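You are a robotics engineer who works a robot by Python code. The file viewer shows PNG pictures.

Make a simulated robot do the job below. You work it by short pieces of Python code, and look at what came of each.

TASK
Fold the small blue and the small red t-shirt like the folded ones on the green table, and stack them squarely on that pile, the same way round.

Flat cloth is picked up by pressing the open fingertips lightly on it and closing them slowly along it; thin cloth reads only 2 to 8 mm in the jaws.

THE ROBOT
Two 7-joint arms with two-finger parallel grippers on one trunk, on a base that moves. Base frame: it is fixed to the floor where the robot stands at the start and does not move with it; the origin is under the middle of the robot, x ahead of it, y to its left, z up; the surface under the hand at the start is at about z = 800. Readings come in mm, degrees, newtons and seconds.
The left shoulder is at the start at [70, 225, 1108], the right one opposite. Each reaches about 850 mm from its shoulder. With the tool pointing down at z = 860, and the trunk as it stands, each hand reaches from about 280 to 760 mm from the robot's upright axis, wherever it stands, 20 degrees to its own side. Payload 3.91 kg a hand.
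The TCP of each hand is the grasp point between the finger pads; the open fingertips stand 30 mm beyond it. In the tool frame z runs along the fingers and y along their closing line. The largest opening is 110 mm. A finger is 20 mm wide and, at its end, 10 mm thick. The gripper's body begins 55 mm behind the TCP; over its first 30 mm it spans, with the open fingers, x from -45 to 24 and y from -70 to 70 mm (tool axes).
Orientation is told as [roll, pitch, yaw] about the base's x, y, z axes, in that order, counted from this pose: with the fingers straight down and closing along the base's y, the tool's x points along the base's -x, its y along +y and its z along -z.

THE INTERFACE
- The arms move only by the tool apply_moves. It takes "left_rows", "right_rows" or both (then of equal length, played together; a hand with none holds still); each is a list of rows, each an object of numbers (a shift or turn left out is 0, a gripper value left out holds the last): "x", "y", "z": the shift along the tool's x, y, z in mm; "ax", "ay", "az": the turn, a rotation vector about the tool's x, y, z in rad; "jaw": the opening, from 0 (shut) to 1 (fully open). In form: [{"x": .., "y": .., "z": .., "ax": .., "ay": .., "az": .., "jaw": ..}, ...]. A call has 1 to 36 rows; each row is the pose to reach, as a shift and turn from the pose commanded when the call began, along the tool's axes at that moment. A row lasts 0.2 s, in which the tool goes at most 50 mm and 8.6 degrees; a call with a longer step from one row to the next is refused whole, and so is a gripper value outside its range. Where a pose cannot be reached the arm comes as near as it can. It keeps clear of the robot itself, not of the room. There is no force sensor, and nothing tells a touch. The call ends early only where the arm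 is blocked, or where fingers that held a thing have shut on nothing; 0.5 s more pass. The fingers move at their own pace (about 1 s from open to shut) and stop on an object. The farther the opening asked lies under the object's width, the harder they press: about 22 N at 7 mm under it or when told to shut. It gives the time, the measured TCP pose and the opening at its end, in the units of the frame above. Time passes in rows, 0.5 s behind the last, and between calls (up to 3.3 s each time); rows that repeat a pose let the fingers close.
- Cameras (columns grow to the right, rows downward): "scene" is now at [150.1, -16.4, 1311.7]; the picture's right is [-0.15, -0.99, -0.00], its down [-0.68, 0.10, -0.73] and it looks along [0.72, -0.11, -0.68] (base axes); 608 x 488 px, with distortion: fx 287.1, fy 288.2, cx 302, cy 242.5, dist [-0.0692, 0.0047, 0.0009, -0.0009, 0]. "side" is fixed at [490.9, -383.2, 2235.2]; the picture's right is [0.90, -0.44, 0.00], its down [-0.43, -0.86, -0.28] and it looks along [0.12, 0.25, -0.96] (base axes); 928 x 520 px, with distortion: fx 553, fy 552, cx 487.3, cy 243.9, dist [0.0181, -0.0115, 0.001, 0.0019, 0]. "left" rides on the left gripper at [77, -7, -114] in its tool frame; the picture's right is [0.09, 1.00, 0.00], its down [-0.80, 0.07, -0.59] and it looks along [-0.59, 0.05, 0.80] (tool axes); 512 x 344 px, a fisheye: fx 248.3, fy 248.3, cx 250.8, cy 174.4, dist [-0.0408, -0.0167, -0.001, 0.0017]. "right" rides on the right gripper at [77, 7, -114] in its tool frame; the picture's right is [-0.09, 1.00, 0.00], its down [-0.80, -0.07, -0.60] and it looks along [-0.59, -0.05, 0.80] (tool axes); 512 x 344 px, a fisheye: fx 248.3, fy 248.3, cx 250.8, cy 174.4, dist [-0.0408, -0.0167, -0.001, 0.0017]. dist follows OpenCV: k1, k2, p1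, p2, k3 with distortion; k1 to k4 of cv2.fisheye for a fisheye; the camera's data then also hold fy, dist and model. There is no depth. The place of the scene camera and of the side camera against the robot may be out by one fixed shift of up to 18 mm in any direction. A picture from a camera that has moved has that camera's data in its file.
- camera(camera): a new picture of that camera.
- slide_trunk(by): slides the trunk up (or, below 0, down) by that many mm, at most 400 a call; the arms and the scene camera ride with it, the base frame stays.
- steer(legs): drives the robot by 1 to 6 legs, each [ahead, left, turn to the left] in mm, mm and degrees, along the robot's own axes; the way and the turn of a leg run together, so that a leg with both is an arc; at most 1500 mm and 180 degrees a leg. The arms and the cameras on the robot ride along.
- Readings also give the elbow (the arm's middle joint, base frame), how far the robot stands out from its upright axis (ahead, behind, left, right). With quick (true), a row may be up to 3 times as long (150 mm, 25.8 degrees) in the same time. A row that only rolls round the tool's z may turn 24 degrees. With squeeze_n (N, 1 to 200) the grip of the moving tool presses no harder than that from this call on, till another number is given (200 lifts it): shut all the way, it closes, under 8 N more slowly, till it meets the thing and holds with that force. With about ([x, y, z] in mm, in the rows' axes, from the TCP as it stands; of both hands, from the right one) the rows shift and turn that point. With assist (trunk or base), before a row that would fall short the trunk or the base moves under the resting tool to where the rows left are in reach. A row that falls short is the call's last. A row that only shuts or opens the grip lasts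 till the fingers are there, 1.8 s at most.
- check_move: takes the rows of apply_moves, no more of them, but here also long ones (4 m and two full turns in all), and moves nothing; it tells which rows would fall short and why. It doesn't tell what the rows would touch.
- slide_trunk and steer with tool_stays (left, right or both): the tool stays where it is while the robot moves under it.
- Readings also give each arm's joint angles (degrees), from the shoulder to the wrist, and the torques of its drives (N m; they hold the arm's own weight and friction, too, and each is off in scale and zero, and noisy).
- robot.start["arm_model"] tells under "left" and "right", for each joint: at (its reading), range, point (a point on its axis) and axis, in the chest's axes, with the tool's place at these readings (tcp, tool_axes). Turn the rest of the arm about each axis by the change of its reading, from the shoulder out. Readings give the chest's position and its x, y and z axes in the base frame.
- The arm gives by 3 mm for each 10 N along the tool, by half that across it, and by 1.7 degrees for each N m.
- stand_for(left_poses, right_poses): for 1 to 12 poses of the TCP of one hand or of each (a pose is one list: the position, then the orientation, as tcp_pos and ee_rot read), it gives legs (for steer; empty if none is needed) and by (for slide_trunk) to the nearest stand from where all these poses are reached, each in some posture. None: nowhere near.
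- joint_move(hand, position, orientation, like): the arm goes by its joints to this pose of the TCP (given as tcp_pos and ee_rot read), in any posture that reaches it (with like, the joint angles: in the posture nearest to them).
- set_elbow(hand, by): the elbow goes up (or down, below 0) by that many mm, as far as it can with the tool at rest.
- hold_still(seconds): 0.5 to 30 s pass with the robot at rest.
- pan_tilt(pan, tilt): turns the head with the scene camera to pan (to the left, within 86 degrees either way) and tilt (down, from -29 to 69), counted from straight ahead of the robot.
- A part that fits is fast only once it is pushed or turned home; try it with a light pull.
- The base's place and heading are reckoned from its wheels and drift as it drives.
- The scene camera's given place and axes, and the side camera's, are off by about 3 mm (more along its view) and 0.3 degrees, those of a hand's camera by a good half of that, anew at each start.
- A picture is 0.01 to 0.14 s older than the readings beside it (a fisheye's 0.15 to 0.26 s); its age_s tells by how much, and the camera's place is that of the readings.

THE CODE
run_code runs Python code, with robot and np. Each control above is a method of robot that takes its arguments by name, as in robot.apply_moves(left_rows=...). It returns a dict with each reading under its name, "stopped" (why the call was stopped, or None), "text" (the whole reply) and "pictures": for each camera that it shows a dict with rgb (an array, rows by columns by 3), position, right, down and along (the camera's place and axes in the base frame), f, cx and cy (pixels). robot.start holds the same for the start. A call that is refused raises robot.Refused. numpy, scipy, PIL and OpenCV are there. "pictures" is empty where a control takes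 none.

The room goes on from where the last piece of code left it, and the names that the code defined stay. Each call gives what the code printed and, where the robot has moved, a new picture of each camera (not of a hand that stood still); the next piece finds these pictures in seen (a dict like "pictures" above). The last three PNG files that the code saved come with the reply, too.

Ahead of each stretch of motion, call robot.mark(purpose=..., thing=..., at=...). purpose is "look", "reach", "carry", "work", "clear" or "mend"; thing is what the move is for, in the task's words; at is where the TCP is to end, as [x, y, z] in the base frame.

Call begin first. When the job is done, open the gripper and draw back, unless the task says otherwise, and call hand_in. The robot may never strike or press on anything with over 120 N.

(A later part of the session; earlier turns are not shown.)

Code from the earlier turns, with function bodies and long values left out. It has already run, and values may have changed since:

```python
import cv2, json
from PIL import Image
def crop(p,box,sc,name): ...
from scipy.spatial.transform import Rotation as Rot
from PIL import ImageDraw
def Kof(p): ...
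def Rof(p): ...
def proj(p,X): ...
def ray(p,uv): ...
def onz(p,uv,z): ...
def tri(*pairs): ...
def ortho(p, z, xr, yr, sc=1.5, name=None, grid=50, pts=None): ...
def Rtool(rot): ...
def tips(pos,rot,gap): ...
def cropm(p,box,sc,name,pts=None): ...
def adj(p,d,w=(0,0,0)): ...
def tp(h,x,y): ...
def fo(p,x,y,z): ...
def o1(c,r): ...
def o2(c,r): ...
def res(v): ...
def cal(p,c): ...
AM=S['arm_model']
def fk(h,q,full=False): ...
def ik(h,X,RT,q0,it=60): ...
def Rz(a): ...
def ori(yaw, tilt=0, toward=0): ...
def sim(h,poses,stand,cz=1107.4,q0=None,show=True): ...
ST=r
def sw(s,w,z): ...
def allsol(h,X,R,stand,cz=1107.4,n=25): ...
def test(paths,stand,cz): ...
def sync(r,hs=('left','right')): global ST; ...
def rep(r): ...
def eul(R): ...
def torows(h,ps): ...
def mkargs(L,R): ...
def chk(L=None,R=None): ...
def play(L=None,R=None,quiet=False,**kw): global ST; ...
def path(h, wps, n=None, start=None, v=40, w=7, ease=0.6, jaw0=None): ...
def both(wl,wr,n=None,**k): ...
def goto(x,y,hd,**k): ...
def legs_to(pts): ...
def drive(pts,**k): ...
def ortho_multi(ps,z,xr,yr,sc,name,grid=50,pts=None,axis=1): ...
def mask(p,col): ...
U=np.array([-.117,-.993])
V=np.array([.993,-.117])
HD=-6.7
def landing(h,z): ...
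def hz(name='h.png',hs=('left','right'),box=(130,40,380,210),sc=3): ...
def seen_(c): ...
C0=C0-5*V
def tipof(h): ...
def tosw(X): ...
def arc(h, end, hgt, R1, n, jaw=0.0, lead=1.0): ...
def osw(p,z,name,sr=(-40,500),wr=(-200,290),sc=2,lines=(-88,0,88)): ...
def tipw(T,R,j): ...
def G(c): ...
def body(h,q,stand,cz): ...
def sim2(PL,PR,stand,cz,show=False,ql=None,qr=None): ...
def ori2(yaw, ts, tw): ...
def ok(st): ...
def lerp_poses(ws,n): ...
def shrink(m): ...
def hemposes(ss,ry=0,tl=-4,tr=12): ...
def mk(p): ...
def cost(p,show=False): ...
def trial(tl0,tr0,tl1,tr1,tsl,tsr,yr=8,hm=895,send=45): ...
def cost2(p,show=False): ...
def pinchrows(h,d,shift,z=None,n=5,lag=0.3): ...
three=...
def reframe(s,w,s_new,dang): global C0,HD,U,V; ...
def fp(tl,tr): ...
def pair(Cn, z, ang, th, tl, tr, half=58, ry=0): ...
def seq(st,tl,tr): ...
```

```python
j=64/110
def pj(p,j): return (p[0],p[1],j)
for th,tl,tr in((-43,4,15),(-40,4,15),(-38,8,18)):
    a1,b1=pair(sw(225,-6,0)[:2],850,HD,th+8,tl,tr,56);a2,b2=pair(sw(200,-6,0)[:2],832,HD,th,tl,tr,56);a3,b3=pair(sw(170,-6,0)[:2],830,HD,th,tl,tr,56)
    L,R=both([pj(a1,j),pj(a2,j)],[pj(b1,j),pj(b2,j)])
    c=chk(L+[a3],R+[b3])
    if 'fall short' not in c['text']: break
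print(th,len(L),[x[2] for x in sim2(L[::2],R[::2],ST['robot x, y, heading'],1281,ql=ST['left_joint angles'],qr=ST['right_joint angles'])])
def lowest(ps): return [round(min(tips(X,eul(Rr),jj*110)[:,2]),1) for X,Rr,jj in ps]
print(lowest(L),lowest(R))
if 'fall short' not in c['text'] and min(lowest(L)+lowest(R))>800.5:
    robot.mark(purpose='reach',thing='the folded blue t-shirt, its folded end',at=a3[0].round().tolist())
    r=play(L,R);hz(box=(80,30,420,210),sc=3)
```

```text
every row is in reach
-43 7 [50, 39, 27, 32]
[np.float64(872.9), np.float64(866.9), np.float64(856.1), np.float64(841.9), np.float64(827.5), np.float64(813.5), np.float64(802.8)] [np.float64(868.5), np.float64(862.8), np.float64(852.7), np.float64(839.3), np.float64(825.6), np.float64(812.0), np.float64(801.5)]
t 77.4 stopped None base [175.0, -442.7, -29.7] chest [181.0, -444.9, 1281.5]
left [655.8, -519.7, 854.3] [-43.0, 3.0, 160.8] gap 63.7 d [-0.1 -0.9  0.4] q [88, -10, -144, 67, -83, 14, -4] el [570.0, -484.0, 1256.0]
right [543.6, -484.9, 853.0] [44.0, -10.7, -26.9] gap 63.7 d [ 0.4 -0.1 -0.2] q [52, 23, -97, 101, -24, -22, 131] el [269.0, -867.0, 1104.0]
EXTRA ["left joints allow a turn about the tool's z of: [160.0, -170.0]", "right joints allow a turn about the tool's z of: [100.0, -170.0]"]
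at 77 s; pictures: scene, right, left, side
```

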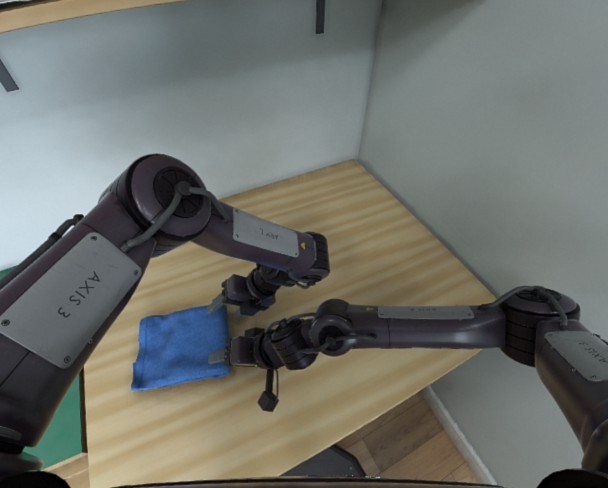

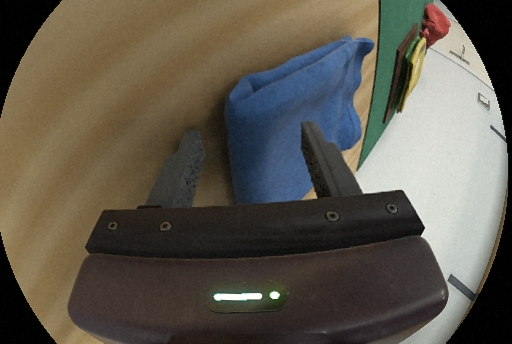

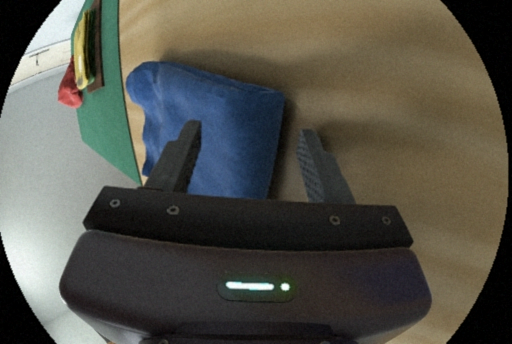

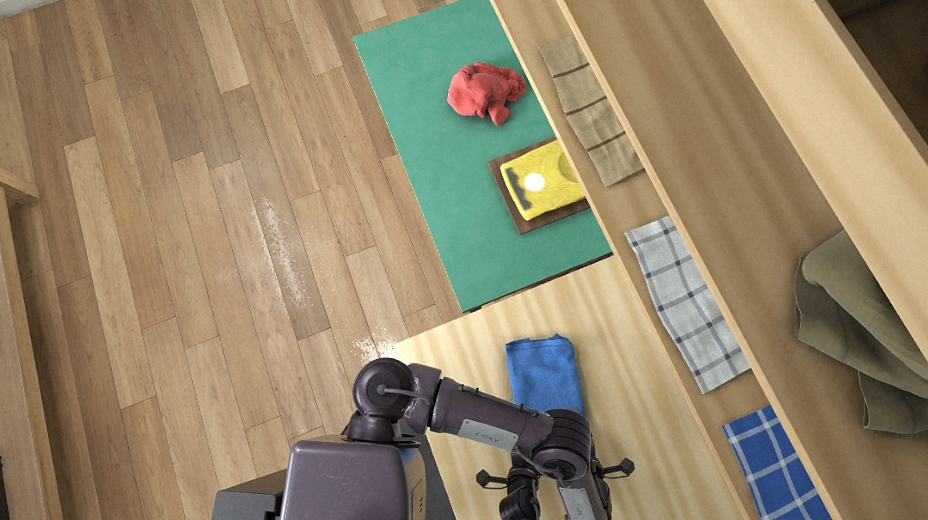

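```python
def side_view(p,w,sr=(100,260),zr=(780,880),sc=5,pts=None):
    ss=np.arange(sr[0],sr[1],1/sc);zs=np.arange(zr[1],zr[0],-1/sc);Sg,Zg=np.meshgrid(ss,zs)
    X=C0+Sg.ravel()[:,None]*U+w*V
    uv=proj(p,np.c_[X,Zg.ravel()]).astype(np.float32)
    im=cv2.remap(p['rgb'],uv[:,0].reshape(Sg.shape),uv[:,1].reshape(Sg.shape),cv2.INTER_CUBIC)
    I=Image.fromarray((255*(im/255.)**.7).astype(np.uint8));D=ImageDraw.Draw(I,'RGBA')
    for s in range(sr[0],sr[1],20): c=(s-sr[0])*sc;D.line([(c,0),(c,I.height)],fill=(255,255,255,60));D.text((c+2,2),str(s),fill=(0,0,0,255))
    for z in range(zr[0],zr[1],10): r_=(zr[1]-z)*sc;D.line([(0,r_),(I.width,r_)],fill=(255,255,255,60));D.text((2,r_-11),str(z),fill=(0,0,0,255))
    return np.array(I)
rD,lD=G('right'),G('left')
Image.fromarray(np.concatenate([side_view(rD,-89),side_view(lD,77)],1)).save('a.png')
Image.fromarray(np.concatenate([np.array(cropm(lD,(100,30,360,210),3,None)),np.array(cropm(rD,(150,20,410,200),3,None))],1)).save('b.png')
for nm,uv in(('tip',(227,98)),('low',(246,75))): print(nm,tosw(onz(rD,uv,820)[0]))
X,e=tri((rD,(226.5,99)),(G('scene'),(230.5,372)));print(tosw(X),X,e)
X,e=tri((lD,(284,94)),(G('scene'),(227,309)));print(tosw(X),X,e)
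```

```text
tip [205.8 -92. ]
low [ 189.  -100.4]
[204.2 -88.9] [ 529.3 -464.4  816.8] [0.2, 0.2]
[202.9  75.8] [ 687.6 -509.9  798.1] [3.4, 3.4]
at 77 s; pictures: a.png, b.png
```

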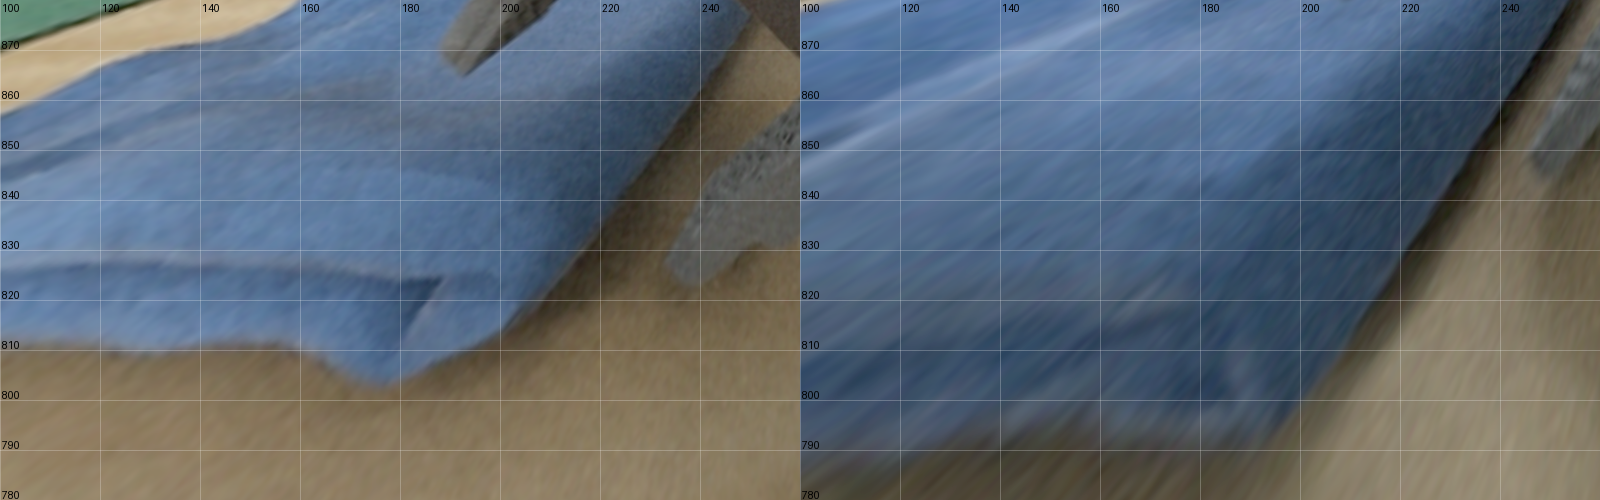

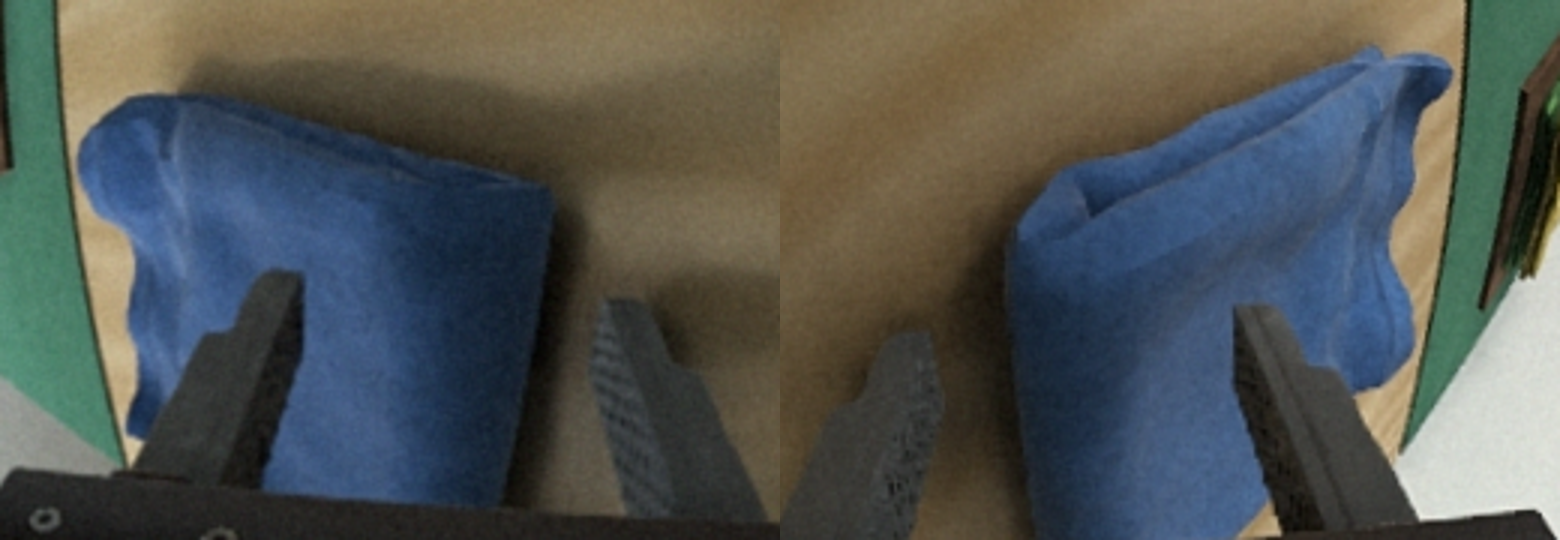

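```python
a3,b3=pair(sw(171,-6,0)[:2],831,HD,th,tl,tr,56);a3=(a3[0]-[0,0,1],a3[1],j);b3=(b3[0]+[0,0,.3],b3[1],j)
L,R=both([a3],[b3],n=4)
e3=np.r_[U*np.cos(np.radians(43)),-np.sin(np.radians(43))]
def closerows(p,e,shift,n=7):
    X,Rr,j0=p;g0=j0*110;gs=list(np.linspace(g0,16,n)[1:])+[0,0,0]
    f=np.array([0]+[(g0-a)/g0 for a in gs]);fr=.5*f[1:]+.5*f[:-1]
    return [(X+e*shift*f_,Rr,a/110) for a,f_ in zip(gs,fr)]
L2=closerows(a3,e3,16);R2=closerows(b3,e3,16)
print(lowest(L+L2),lowest(R+R2))
c=chk(L+L2,R+R2)
if 'fall short' not in c['text']:
    robot.mark(purpose='reach',thing='the folded blue t-shirt, its folded end',at=L2[-1][0].round().tolist())
    r=play(L+L2,R+R2);hz(box=(110,20,390,210),sc=3)
```

```text
[np.float64(802.5), np.float64(801.8), np.float64(801.2), np.float64(800.8), np.float64(802.9), np.float64(804.3), np.float64(805.6), np.float64(807.0), np.float64(808.3), np.float64(809.7), np.float64(813.1), np.float64(811.8), np.float64(811.8)] [np.float64(801.3), np.float64(801.1), np.float64(800.9), np.float64(800.8), np.float64(802.8), np.float64(804.2), np.float64(805.5), np.float64(806.9), np.float64(808.3), np.float64(809.6), np.float64(813.0), np.float64(811.7), np.float64(811.7)]
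every row is in reach
t 80.6 stopped None base [175.0, -442.7, -29.7] chest [180.9, -444.7, 1282.1]
left [660.8, -502.3, 841.2] [-43.2, 2.9, 160.8] gap 8.6 d [ 0.  -0.1  0.2] q [87, -8, -145, 68, -81, 12, -4] el [577.0, -475.0, 1249.0]
right [548.5, -468.7, 841.5] [44.0, -11.0, -26.9] gap 8.2 d [ 0.4 -0.5 -0.1] q [50, 19, -98, 97, -23, -22, 130] el [277.0, -853.0, 1096.0]
EXTRA ["left joints allow a turn about the tool's z of: [160.0, -170.0]", "right joints allow a turn about the tool's z of: [100.0, -170.0]"]
at 81 s; pictures: scene, right, left, side, h.png
```

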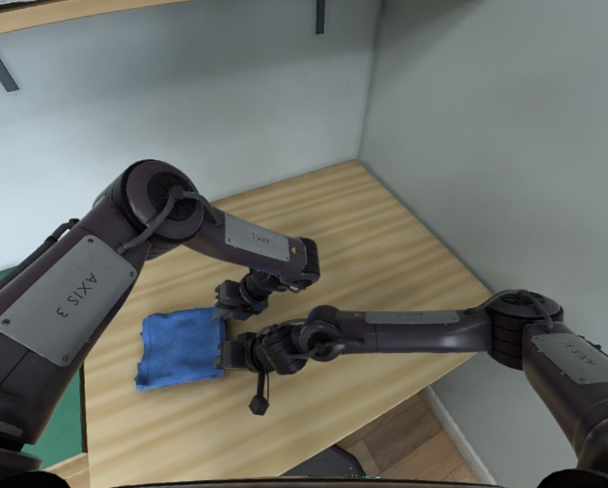

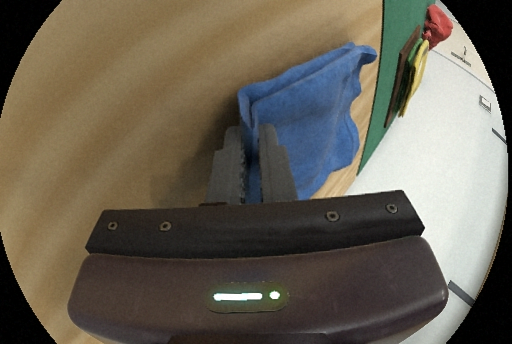

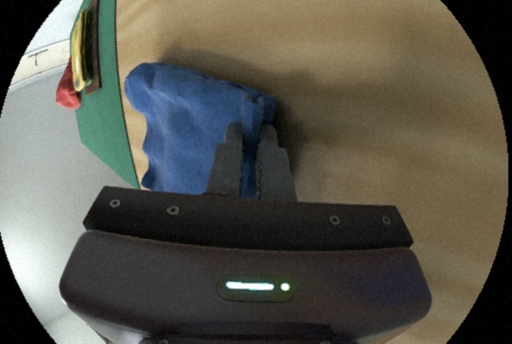

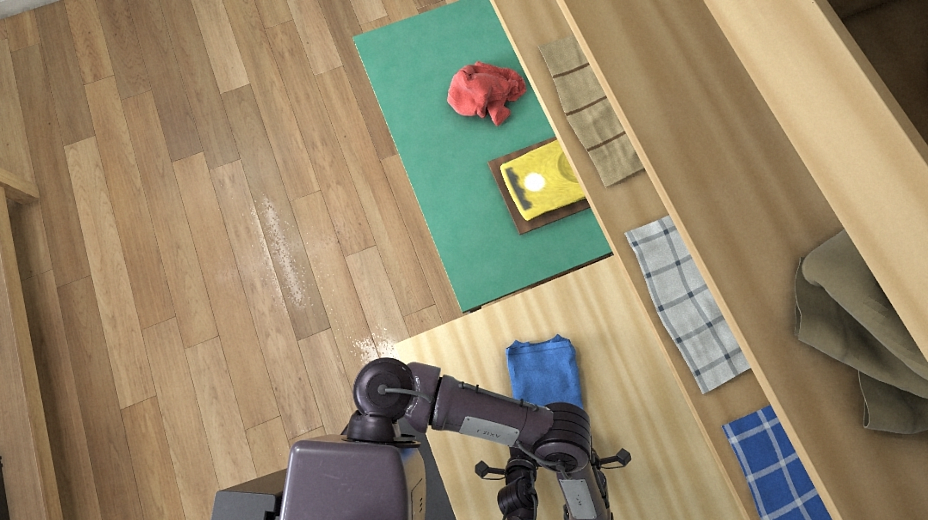

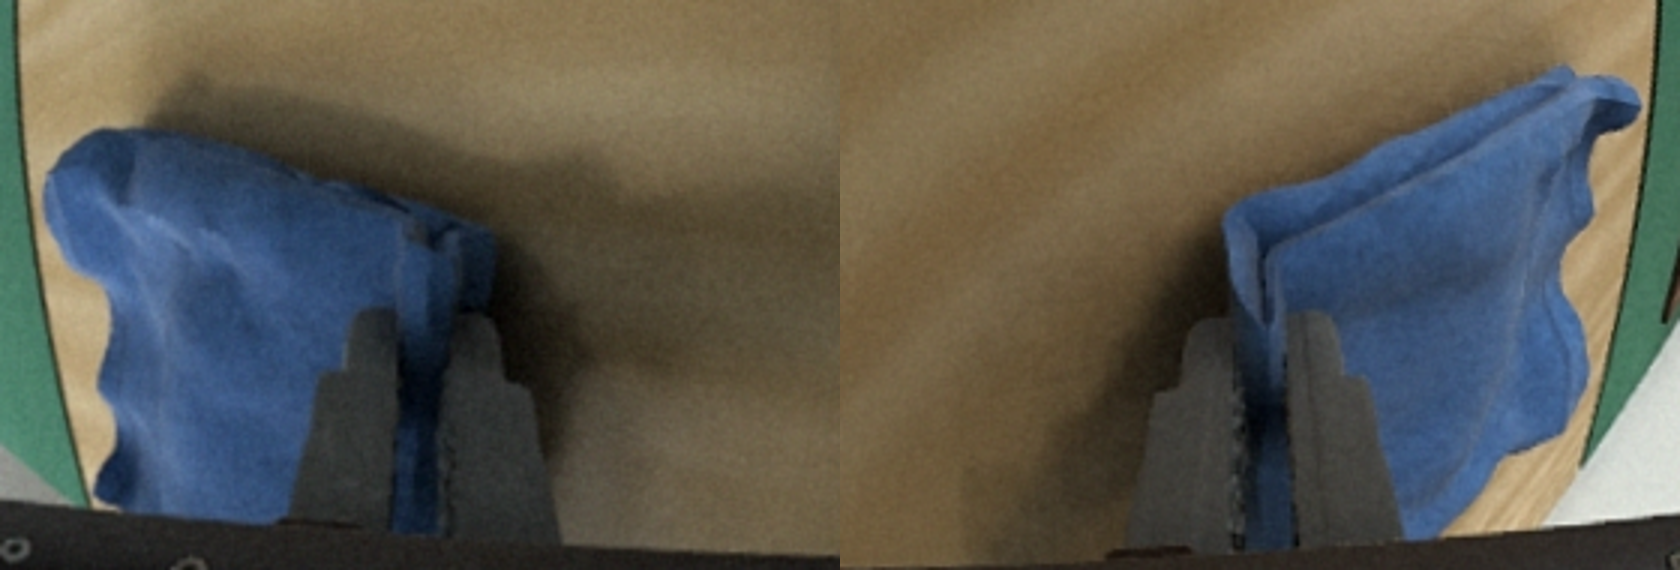

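```python
st=ST['robot x, y, heading'];Cn=np.array(st[:2])+Rz(st[2])[:2,:2]@np.array([480,0]);a1=st[2]+90
m0=(tipof('left')+tipof('right'))[:2]/2;print(tosw(m0))
o=[pair(sw(185,-6,0)[:2],900,HD,-30,2,14,56),pair(sw(205,-10,0)[:2],1000,HD+6,-14,0,14,56),pair((sw(215,-10,0)[:2]+Cn)/2,1060,HD+28,0,-4,14,56),pair(Cn,1075,(HD+28+a1)/2,14,-8,12,56),pair(Cn,1080,a1,28,-10,10,56)]
L,R=both([a for a,b in o],[b for a,b in o],v=30,w=6)
print(len(L),sim2(L[::3],R[::3],st,1281,ql=ST['left_joint angles'],qr=ST['right_joint angles']))
c=chk(L,R)
if 'fall short' not in c['text']:
    robot.mark(purpose='carry',thing='the folded blue t-shirt',at=L[-1][0].round().tolist())
    r=play(L,R)
```

```text
[182.7  -6. ]
25 [(0, 0, 30), (0, 0, 18), (0, 0, 8), (0, 0, 37), (0, 0, 55), (0, 0, 59), (0, 0, 58), (0, 0, 56), (0, 0, 60)]
every row is in reach
t 89.3 stopped None base [175.0, -442.7, -29.7] chest [181.0, -444.5, 1281.7]
left [610.0, -621.0, 1105.8] [28.4, -8.8, -124.5] gap 7.3 d [-0.2 -0.5 -0.3] q [117, 36, -106, 124, -67, -10, 86] el [628.0, -258.0, 1392.0]
right [549.1, -727.0, 1105.4] [-28.5, -9.0, 65.0] gap 7.6 d [-0.5 -0.2 -0.7] q [122, 35, -111, 125, -62, -8, 87] el [240.0, -918.0, 1411.0]
EXTRA ["left joints allow a turn about the tool's z of: [270.0, -90.0]", "right joints allow a turn about the tool's z of: [90.0, -270.0]"]
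at 89 s; pictures: scene, right, left, side
```

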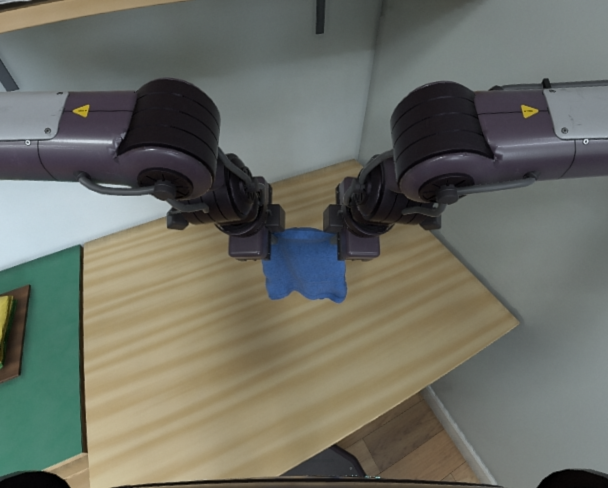

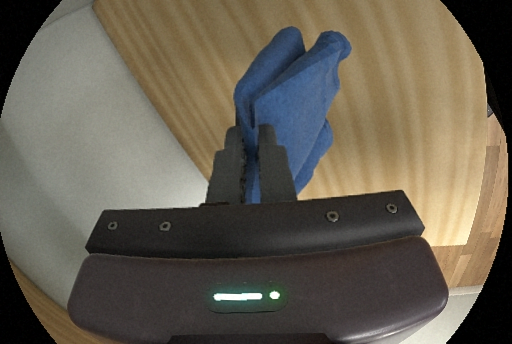

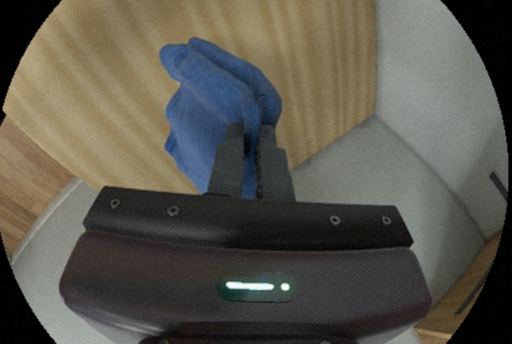

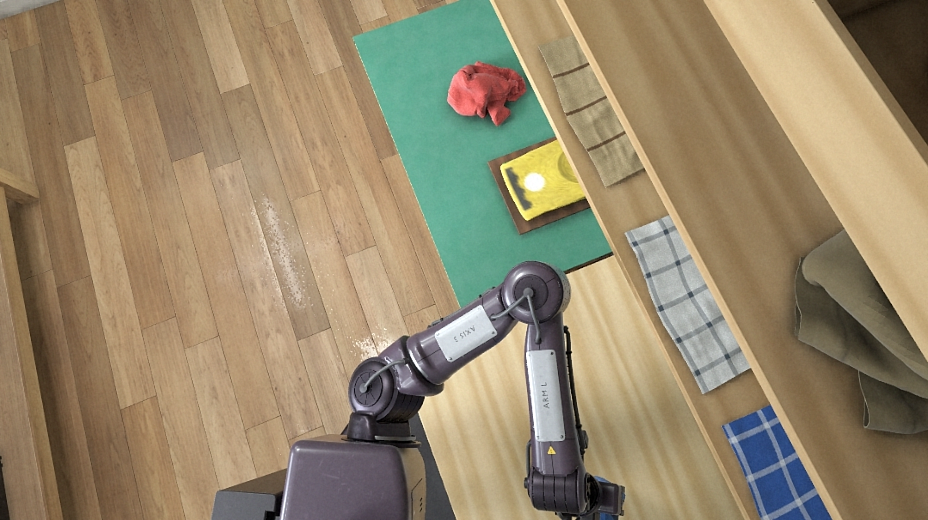

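```python
robot.mark(purpose='carry',thing='the folded blue t-shirt',at=[815,125,875])
r=drive([(45,-345,-20),(35,-100,-10),(120,80,-6),(235,122,-4.5)])
sE=G('scene')
ortho_multi([sE,G('side')],836,(720,1080),(-80,230),2,'b.png')
crop(sE,(220,170,390,340),6,'a.png')
```

```text
t 95.3 stopped None base [232.7, 118.4, -4.4] chest [237.1, 118.8, 1281.7]
left [699.8, 145.0, 1105.5] [28.4, -8.8, -98.9] gap 7.3 d [0. 0. 0.] q [117, 36, -106, 124, -67, -10, 86] el [559.0, 480.0, 1392.0]
right [691.2, 23.2, 1105.0] [-28.5, -9.0, 90.5] gap 7.6 d [0. 0. 0.] q [122, 35, -111, 125, -62, -8, 87] el [495.0, -282.0, 1411.0]
at 96 s; pictures: scene, right, left, side, b.png, a.png
```

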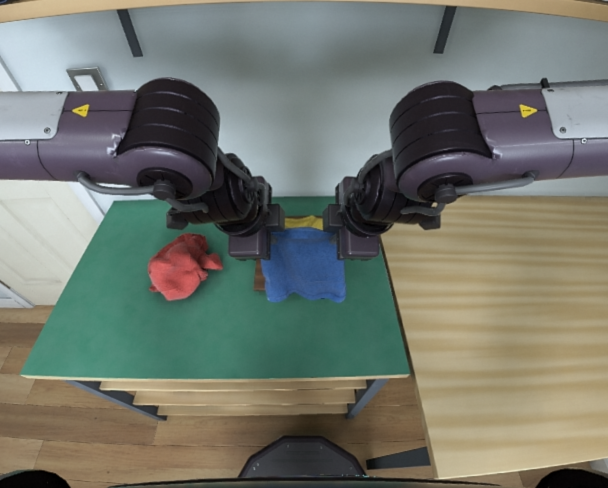

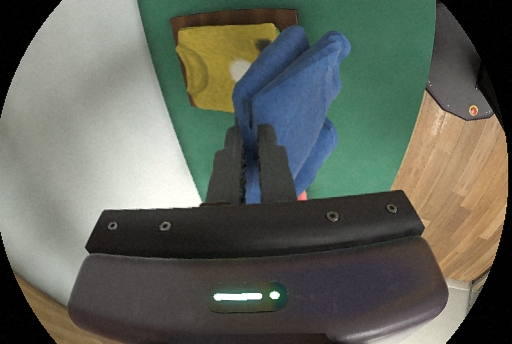

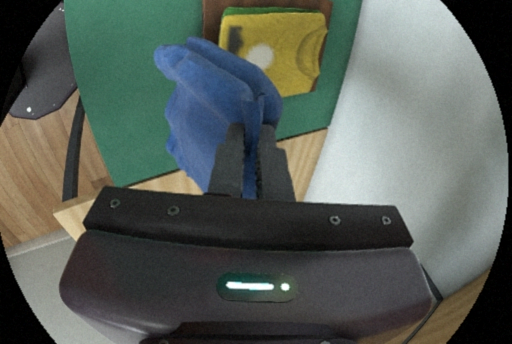

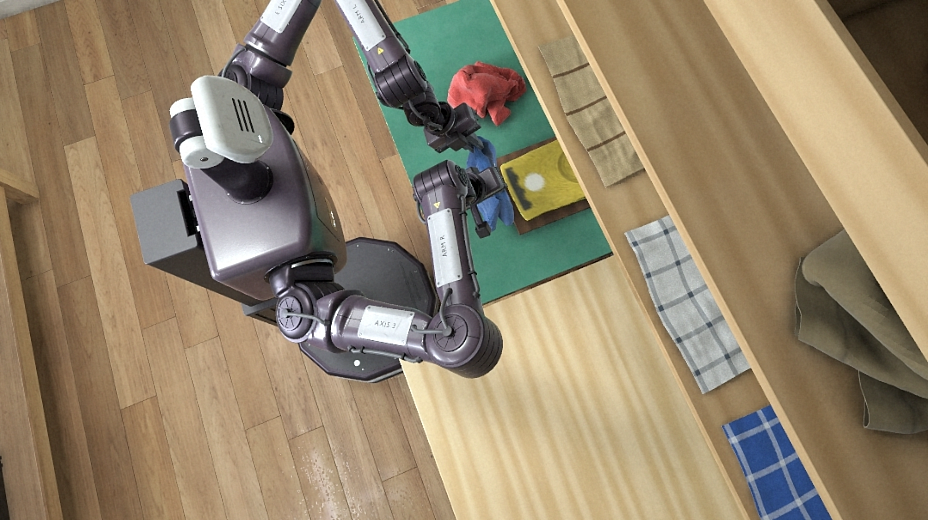

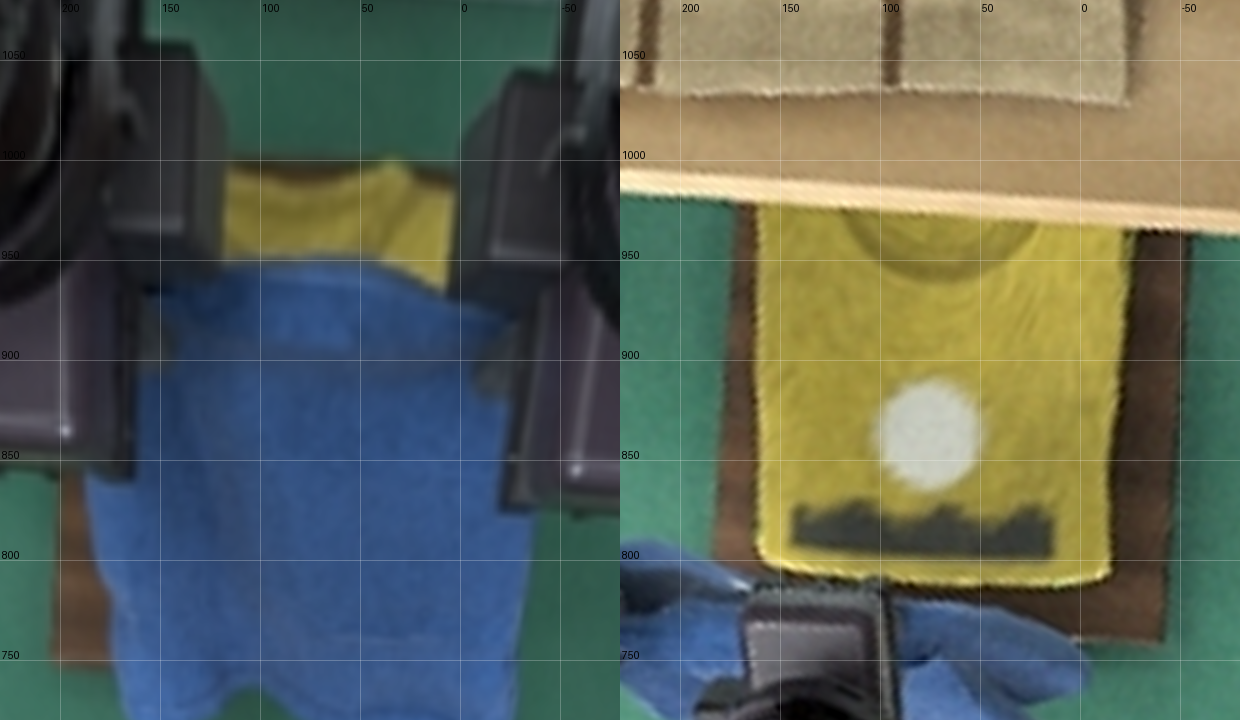

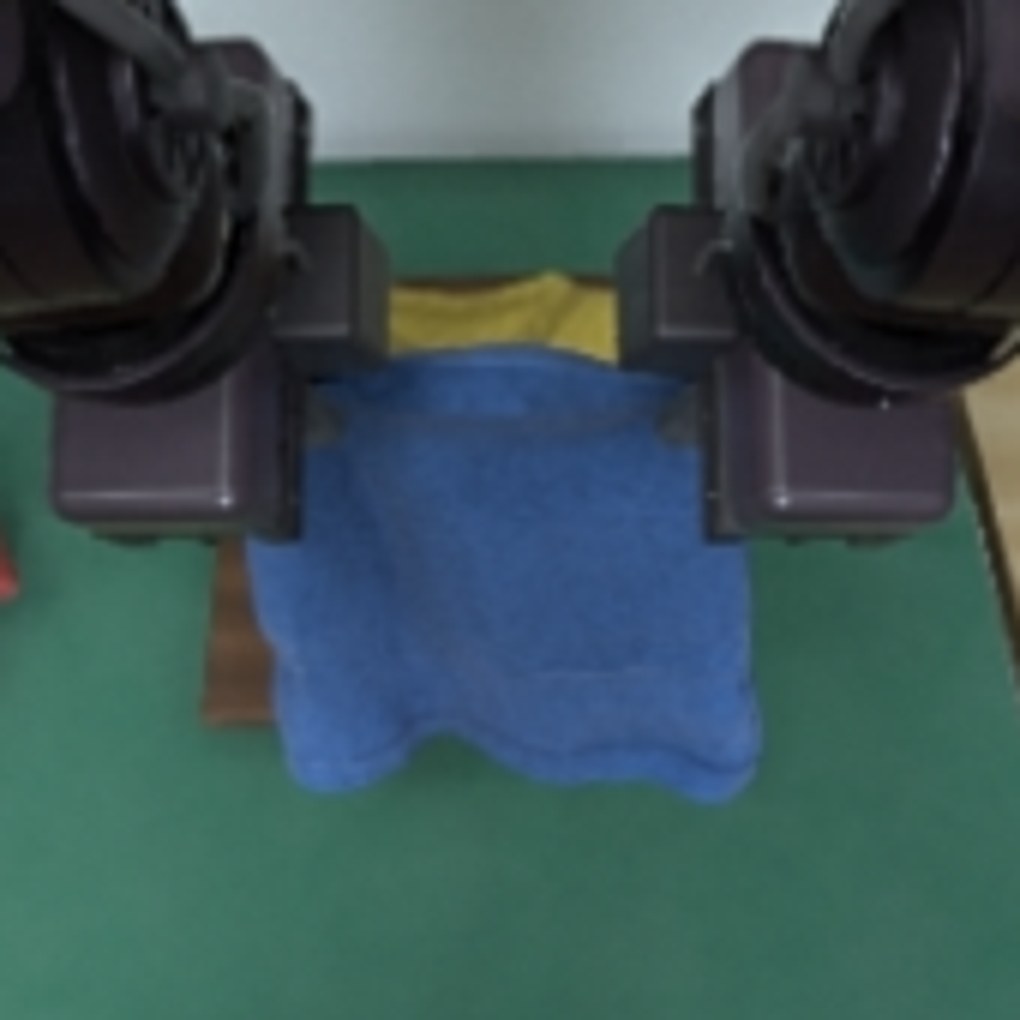

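```python
lE,rE=G('left'),G('right')
ortho_multi([lE,rE],838,(740,1070),(-60,220),2.5,'b.png')
a=cropm(lE,(140,0,350,130),5,None);b=cropm(rE,(160,0,370,130),5,None)
Image.fromarray(np.concatenate([np.array(a),np.array(b)],0)).save('a.png')
def cen(p,m):
    ys,xs=np.nonzero(m);return xs.mean(),ys.mean()
print('sun',tri((lE,(260.5,55)),(rE,(241,70.5))))
print('tipR',tri((lE,(318,77)),(rE,(177,47))),'tipL',tri((lE,(327,31)),(rE,(186.5,93))))
print('hem corner L',tri((lE,(154,55)),(sE,(272,302))),'R',tri((rE,(350,50)),(sE,(340,303))))
print(tipof('left'),tipof('right'))
```

```text
sun (array([864.5,  86.5, 826.2]), [1.5, 1.5])
tipR (array([998.6,  25.7, 836.4]), [0.5, 0.5]) tipL (array([1002.5,  133.7,  840.5]), [2.3, 2.3])
hem corner L (array([676. , 151.9, 905. ]), [1.0, 1.0]) R (array([661.1,   8.7, 910.5]), [2.7, 2.7])
[ 713.27233008  138.80387526 1079.42118944] [ 705.47822673   27.44907979 1078.96007753]
at 99 s; pictures: b.png, a.png
```

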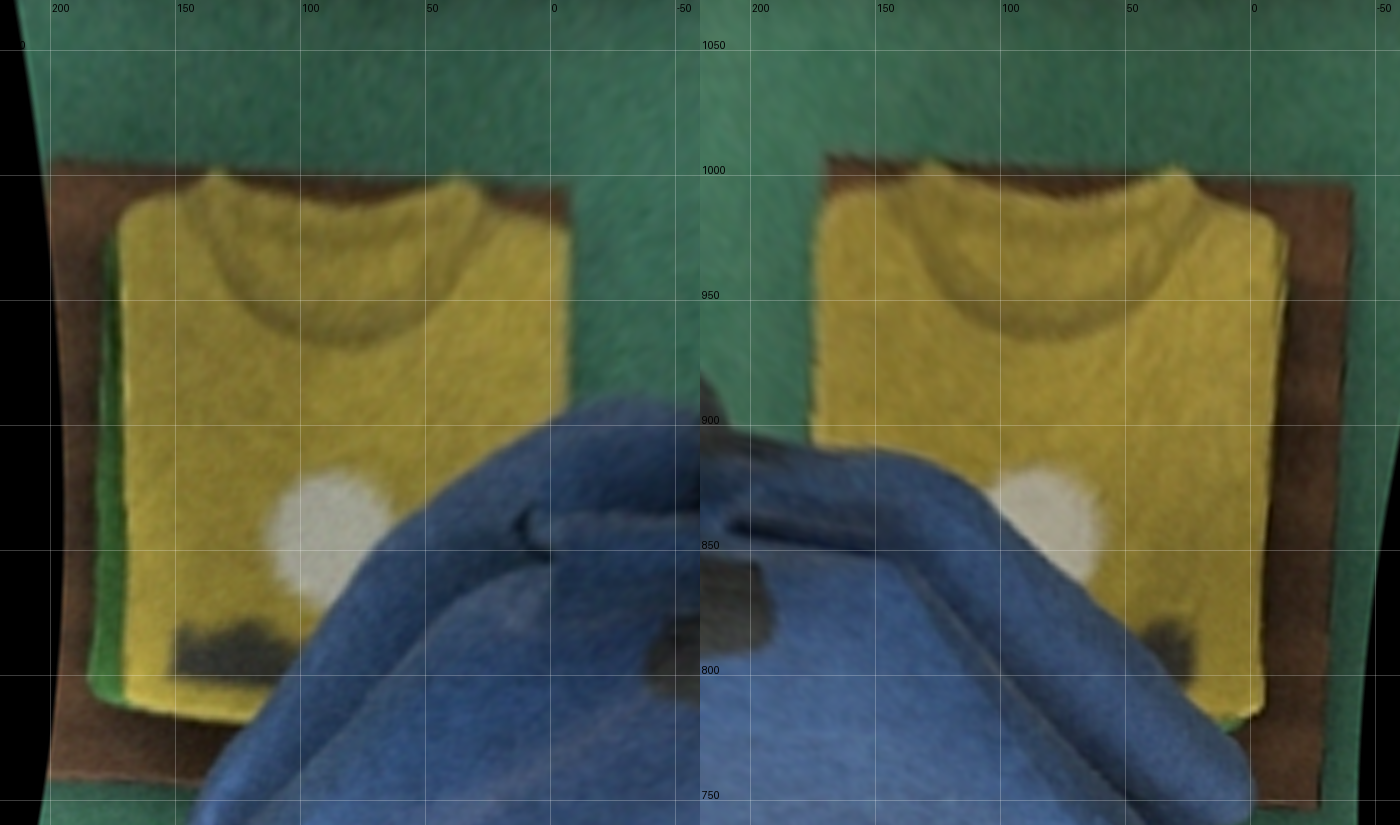

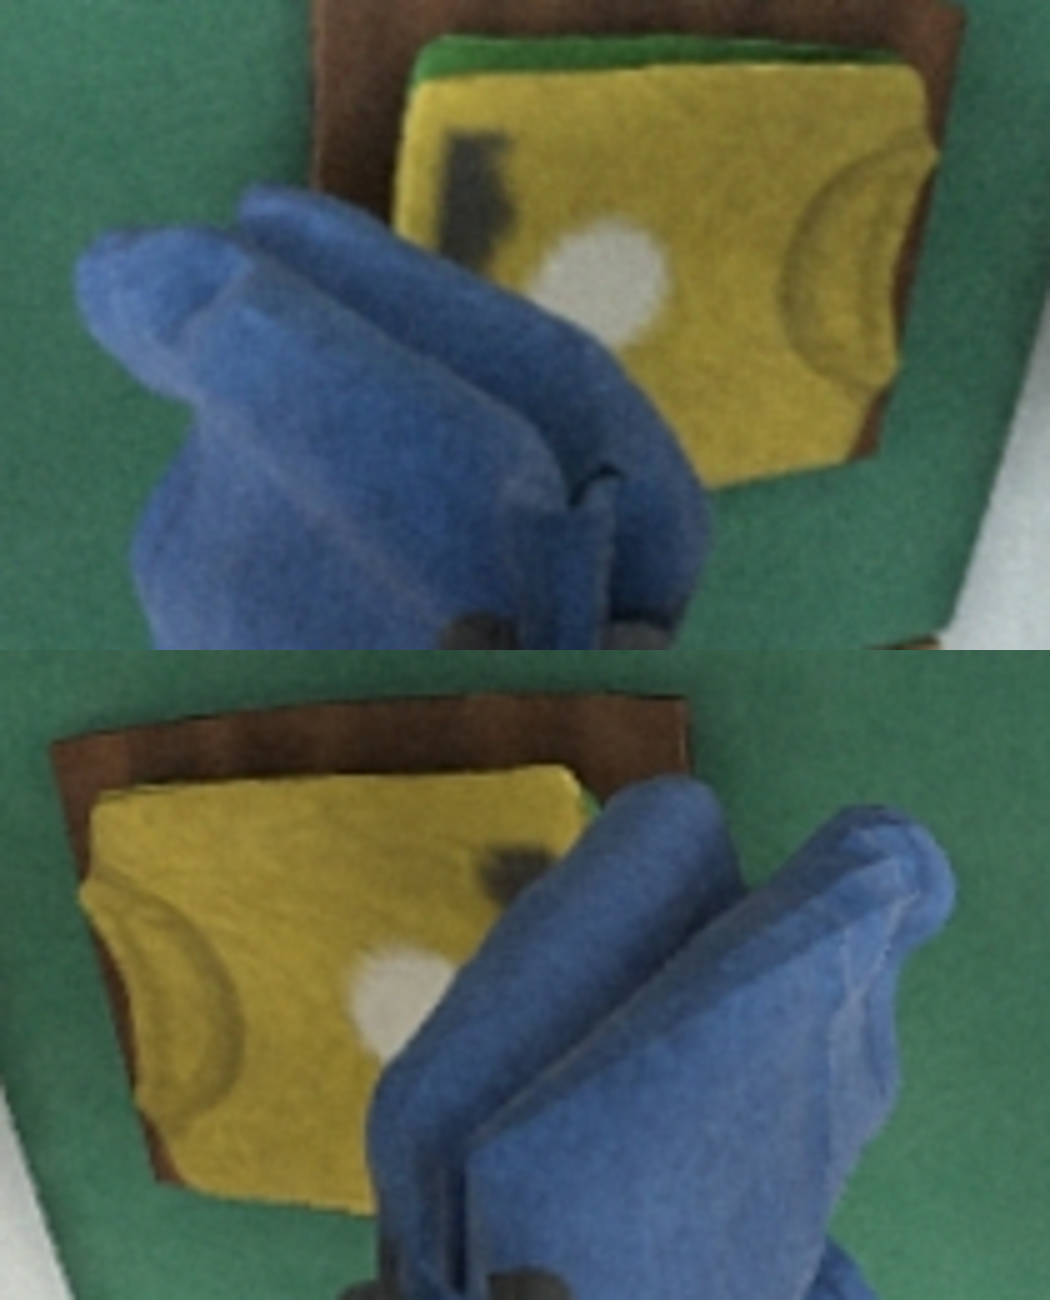

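```python
PH=-1.8
def pc(x): return np.array([x,83+(x-891)*np.tan(np.radians(PH))])
o=[pair(pc(830),1082,90+PH,52,-10,10,56),pair(pc(965),1070,90+PH,76,-10,10,56)]
L,R=both([a for a,b in o],[b for a,b in o],v=28,w=6)
fin=[pair(pc(x),z,90+PH,t,-10,10,56) for x,z,t in((950,1020,80),(880,950,78),(810,862,70),(760,862,70))]
print(len(L),sim2(L[::3]+[a for a,b in fin],R[::3]+[b for a,b in fin],ST['robot x, y, heading'],1281,True,ql=ST['left_joint angles'],qr=ST['right_joint angles']))
c=chk(L+[a for a,b in fin],R+[b for a,b in fin])
```

```text
[ 116.   36. -107.  123.  -65.  -12.   84.] [ 117.   35. -108.  122.  -64.  -12.   84.] (0, 0, 60) ymin -341.0
[ 107.   37. -105.  117.  -61.  -32.   73.] [ 106.   36. -104.  116.  -58.  -30.   69.] (0, 0, 60) ymin -346.0
[  94.   40. -104.  107.  -33.  -49.   42.] [  92.   37. -103.  104.  -30.  -46.   37.] (0, 0, 60) ymin -351.0
[  85.   36. -107.   94.    2.  -49.   13.] [  83.   33. -105.   91.    2.  -45.   10.] (0, 0, 60) ymin -333.0
[  72.   33. -108.   87.   29.  -46.   -8.] [  70.   30. -105.   84.   26.  -41.   -9.] (0, 0, 60) ymin -319.0
[  56.   34. -105.   91.   46.  -45.  -26.] [  56.   32. -103.   89.   41.  -40.  -24.] (0, 0, 60) ymin -326.0
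[  41.   33. -100.   91.   49.  -42.  -32.] [ 42.  33. -99.  90.  44. -38. -30.] (0, 0, 60) ymin -326.0
[ 31.  35. -95.  98.  58. -39. -45.] [ 33.  35. -95.  97.  52. -36. -42.] (0, 0, 60) ymin -334.0
11 [(0, 0, 60), (0, 0, 60), (0, 0, 60), (0, 0, 60), (0, 0, 60), (0, 0, 60), (0, 0, 60), (0, 0, 60)]
every row is in reach
at 99 s; pictures: scene, side
```

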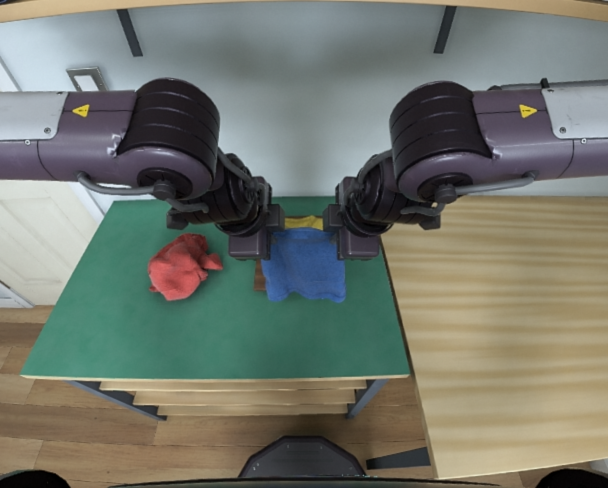

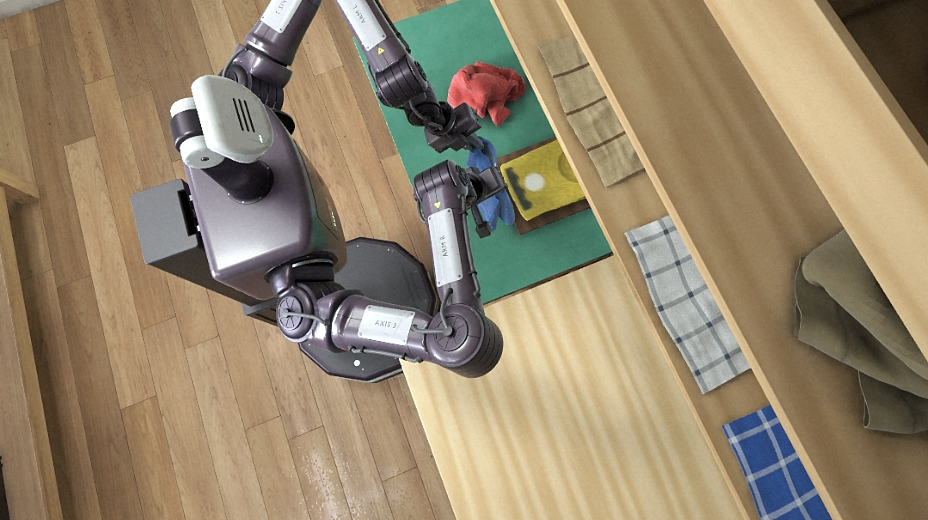

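```python
robot.mark(purpose='carry',thing='the folded blue t-shirt, onto the pile',at=L[-1][0].round().tolist())
r=play(L,R)
def xz_view(p,y,xr=(760,1100),zr=(790,1100),sc=2.2):
    xs=np.arange(xr[0],xr[1],1/sc);zs=np.arange(zr[1],zr[0],-1/sc);Xg,Zg=np.meshgrid(xs,zs)
    uv=proj(p,np.c_[Xg.ravel(),np.full(Xg.size,y),Zg.ravel()]).astype(np.float32)
    im=cv2.remap(p['rgb'],uv[:,0].reshape(Xg.shape),uv[:,1].reshape(Xg.shape),cv2.INTER_CUBIC)
    I=Image.fromarray((255*(im/255.)**.75).astype(np.uint8));D=ImageDraw.Draw(I,'RGBA')
    for s in range(int(np.ceil(xr[0]/50))*50,xr[1],50): c=(s-xr[0])*sc;D.line([(c,0),(c,I.height)],fill=(255,255,255,70));D.text((c+2,2),str(s),fill=(0,0,0,255))
    for z in range(int(np.ceil(zr[0]/50))*50,zr[1],50): r_=(zr[1]-z)*sc;D.line([(0,r_),(I.width,r_)],fill=(255,255,255,70));D.text((2,r_-11),str(z),fill=(0,0,0,255))
    return np.array(I)
def xz(name='a.png',**k): Image.fromarray(np.concatenate([xz_view(G('left'),163,**k),xz_view(G('right'),0,**k)],1)).save(name)
xz();crop(G('scene'),(220,150,390,320),5,'b.png')
```

```text
t 101.4 stopped None base [232.7, 118.3, -4.4] chest [237.4, 118.6, 1281.7]
left [937.7, 142.3, 1076.7] [76.3, -2.5, -101.7] gap 6.9 d [-0.6 -0.5 -0.4] q [102, 27, -130, 92, 1, -50, 35] el [598.0, 439.0, 1325.0]
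right [933.7, 20.8, 1077.7] [-76.1, -2.3, 97.9] gap 7.6 d [-0.7  0.4  0.6] q [100, 25, -128, 90, 4, -46, 31] el [552.0, -242.9, 1316.0]
EXTRA ["left joints allow a turn about the tool's z of: [230.0, -260.0]", "right joints allow a turn about the tool's z of: [260.0, -230.0]"]
at 102 s; pictures: scene, right, left, side, a.png, b.png
```

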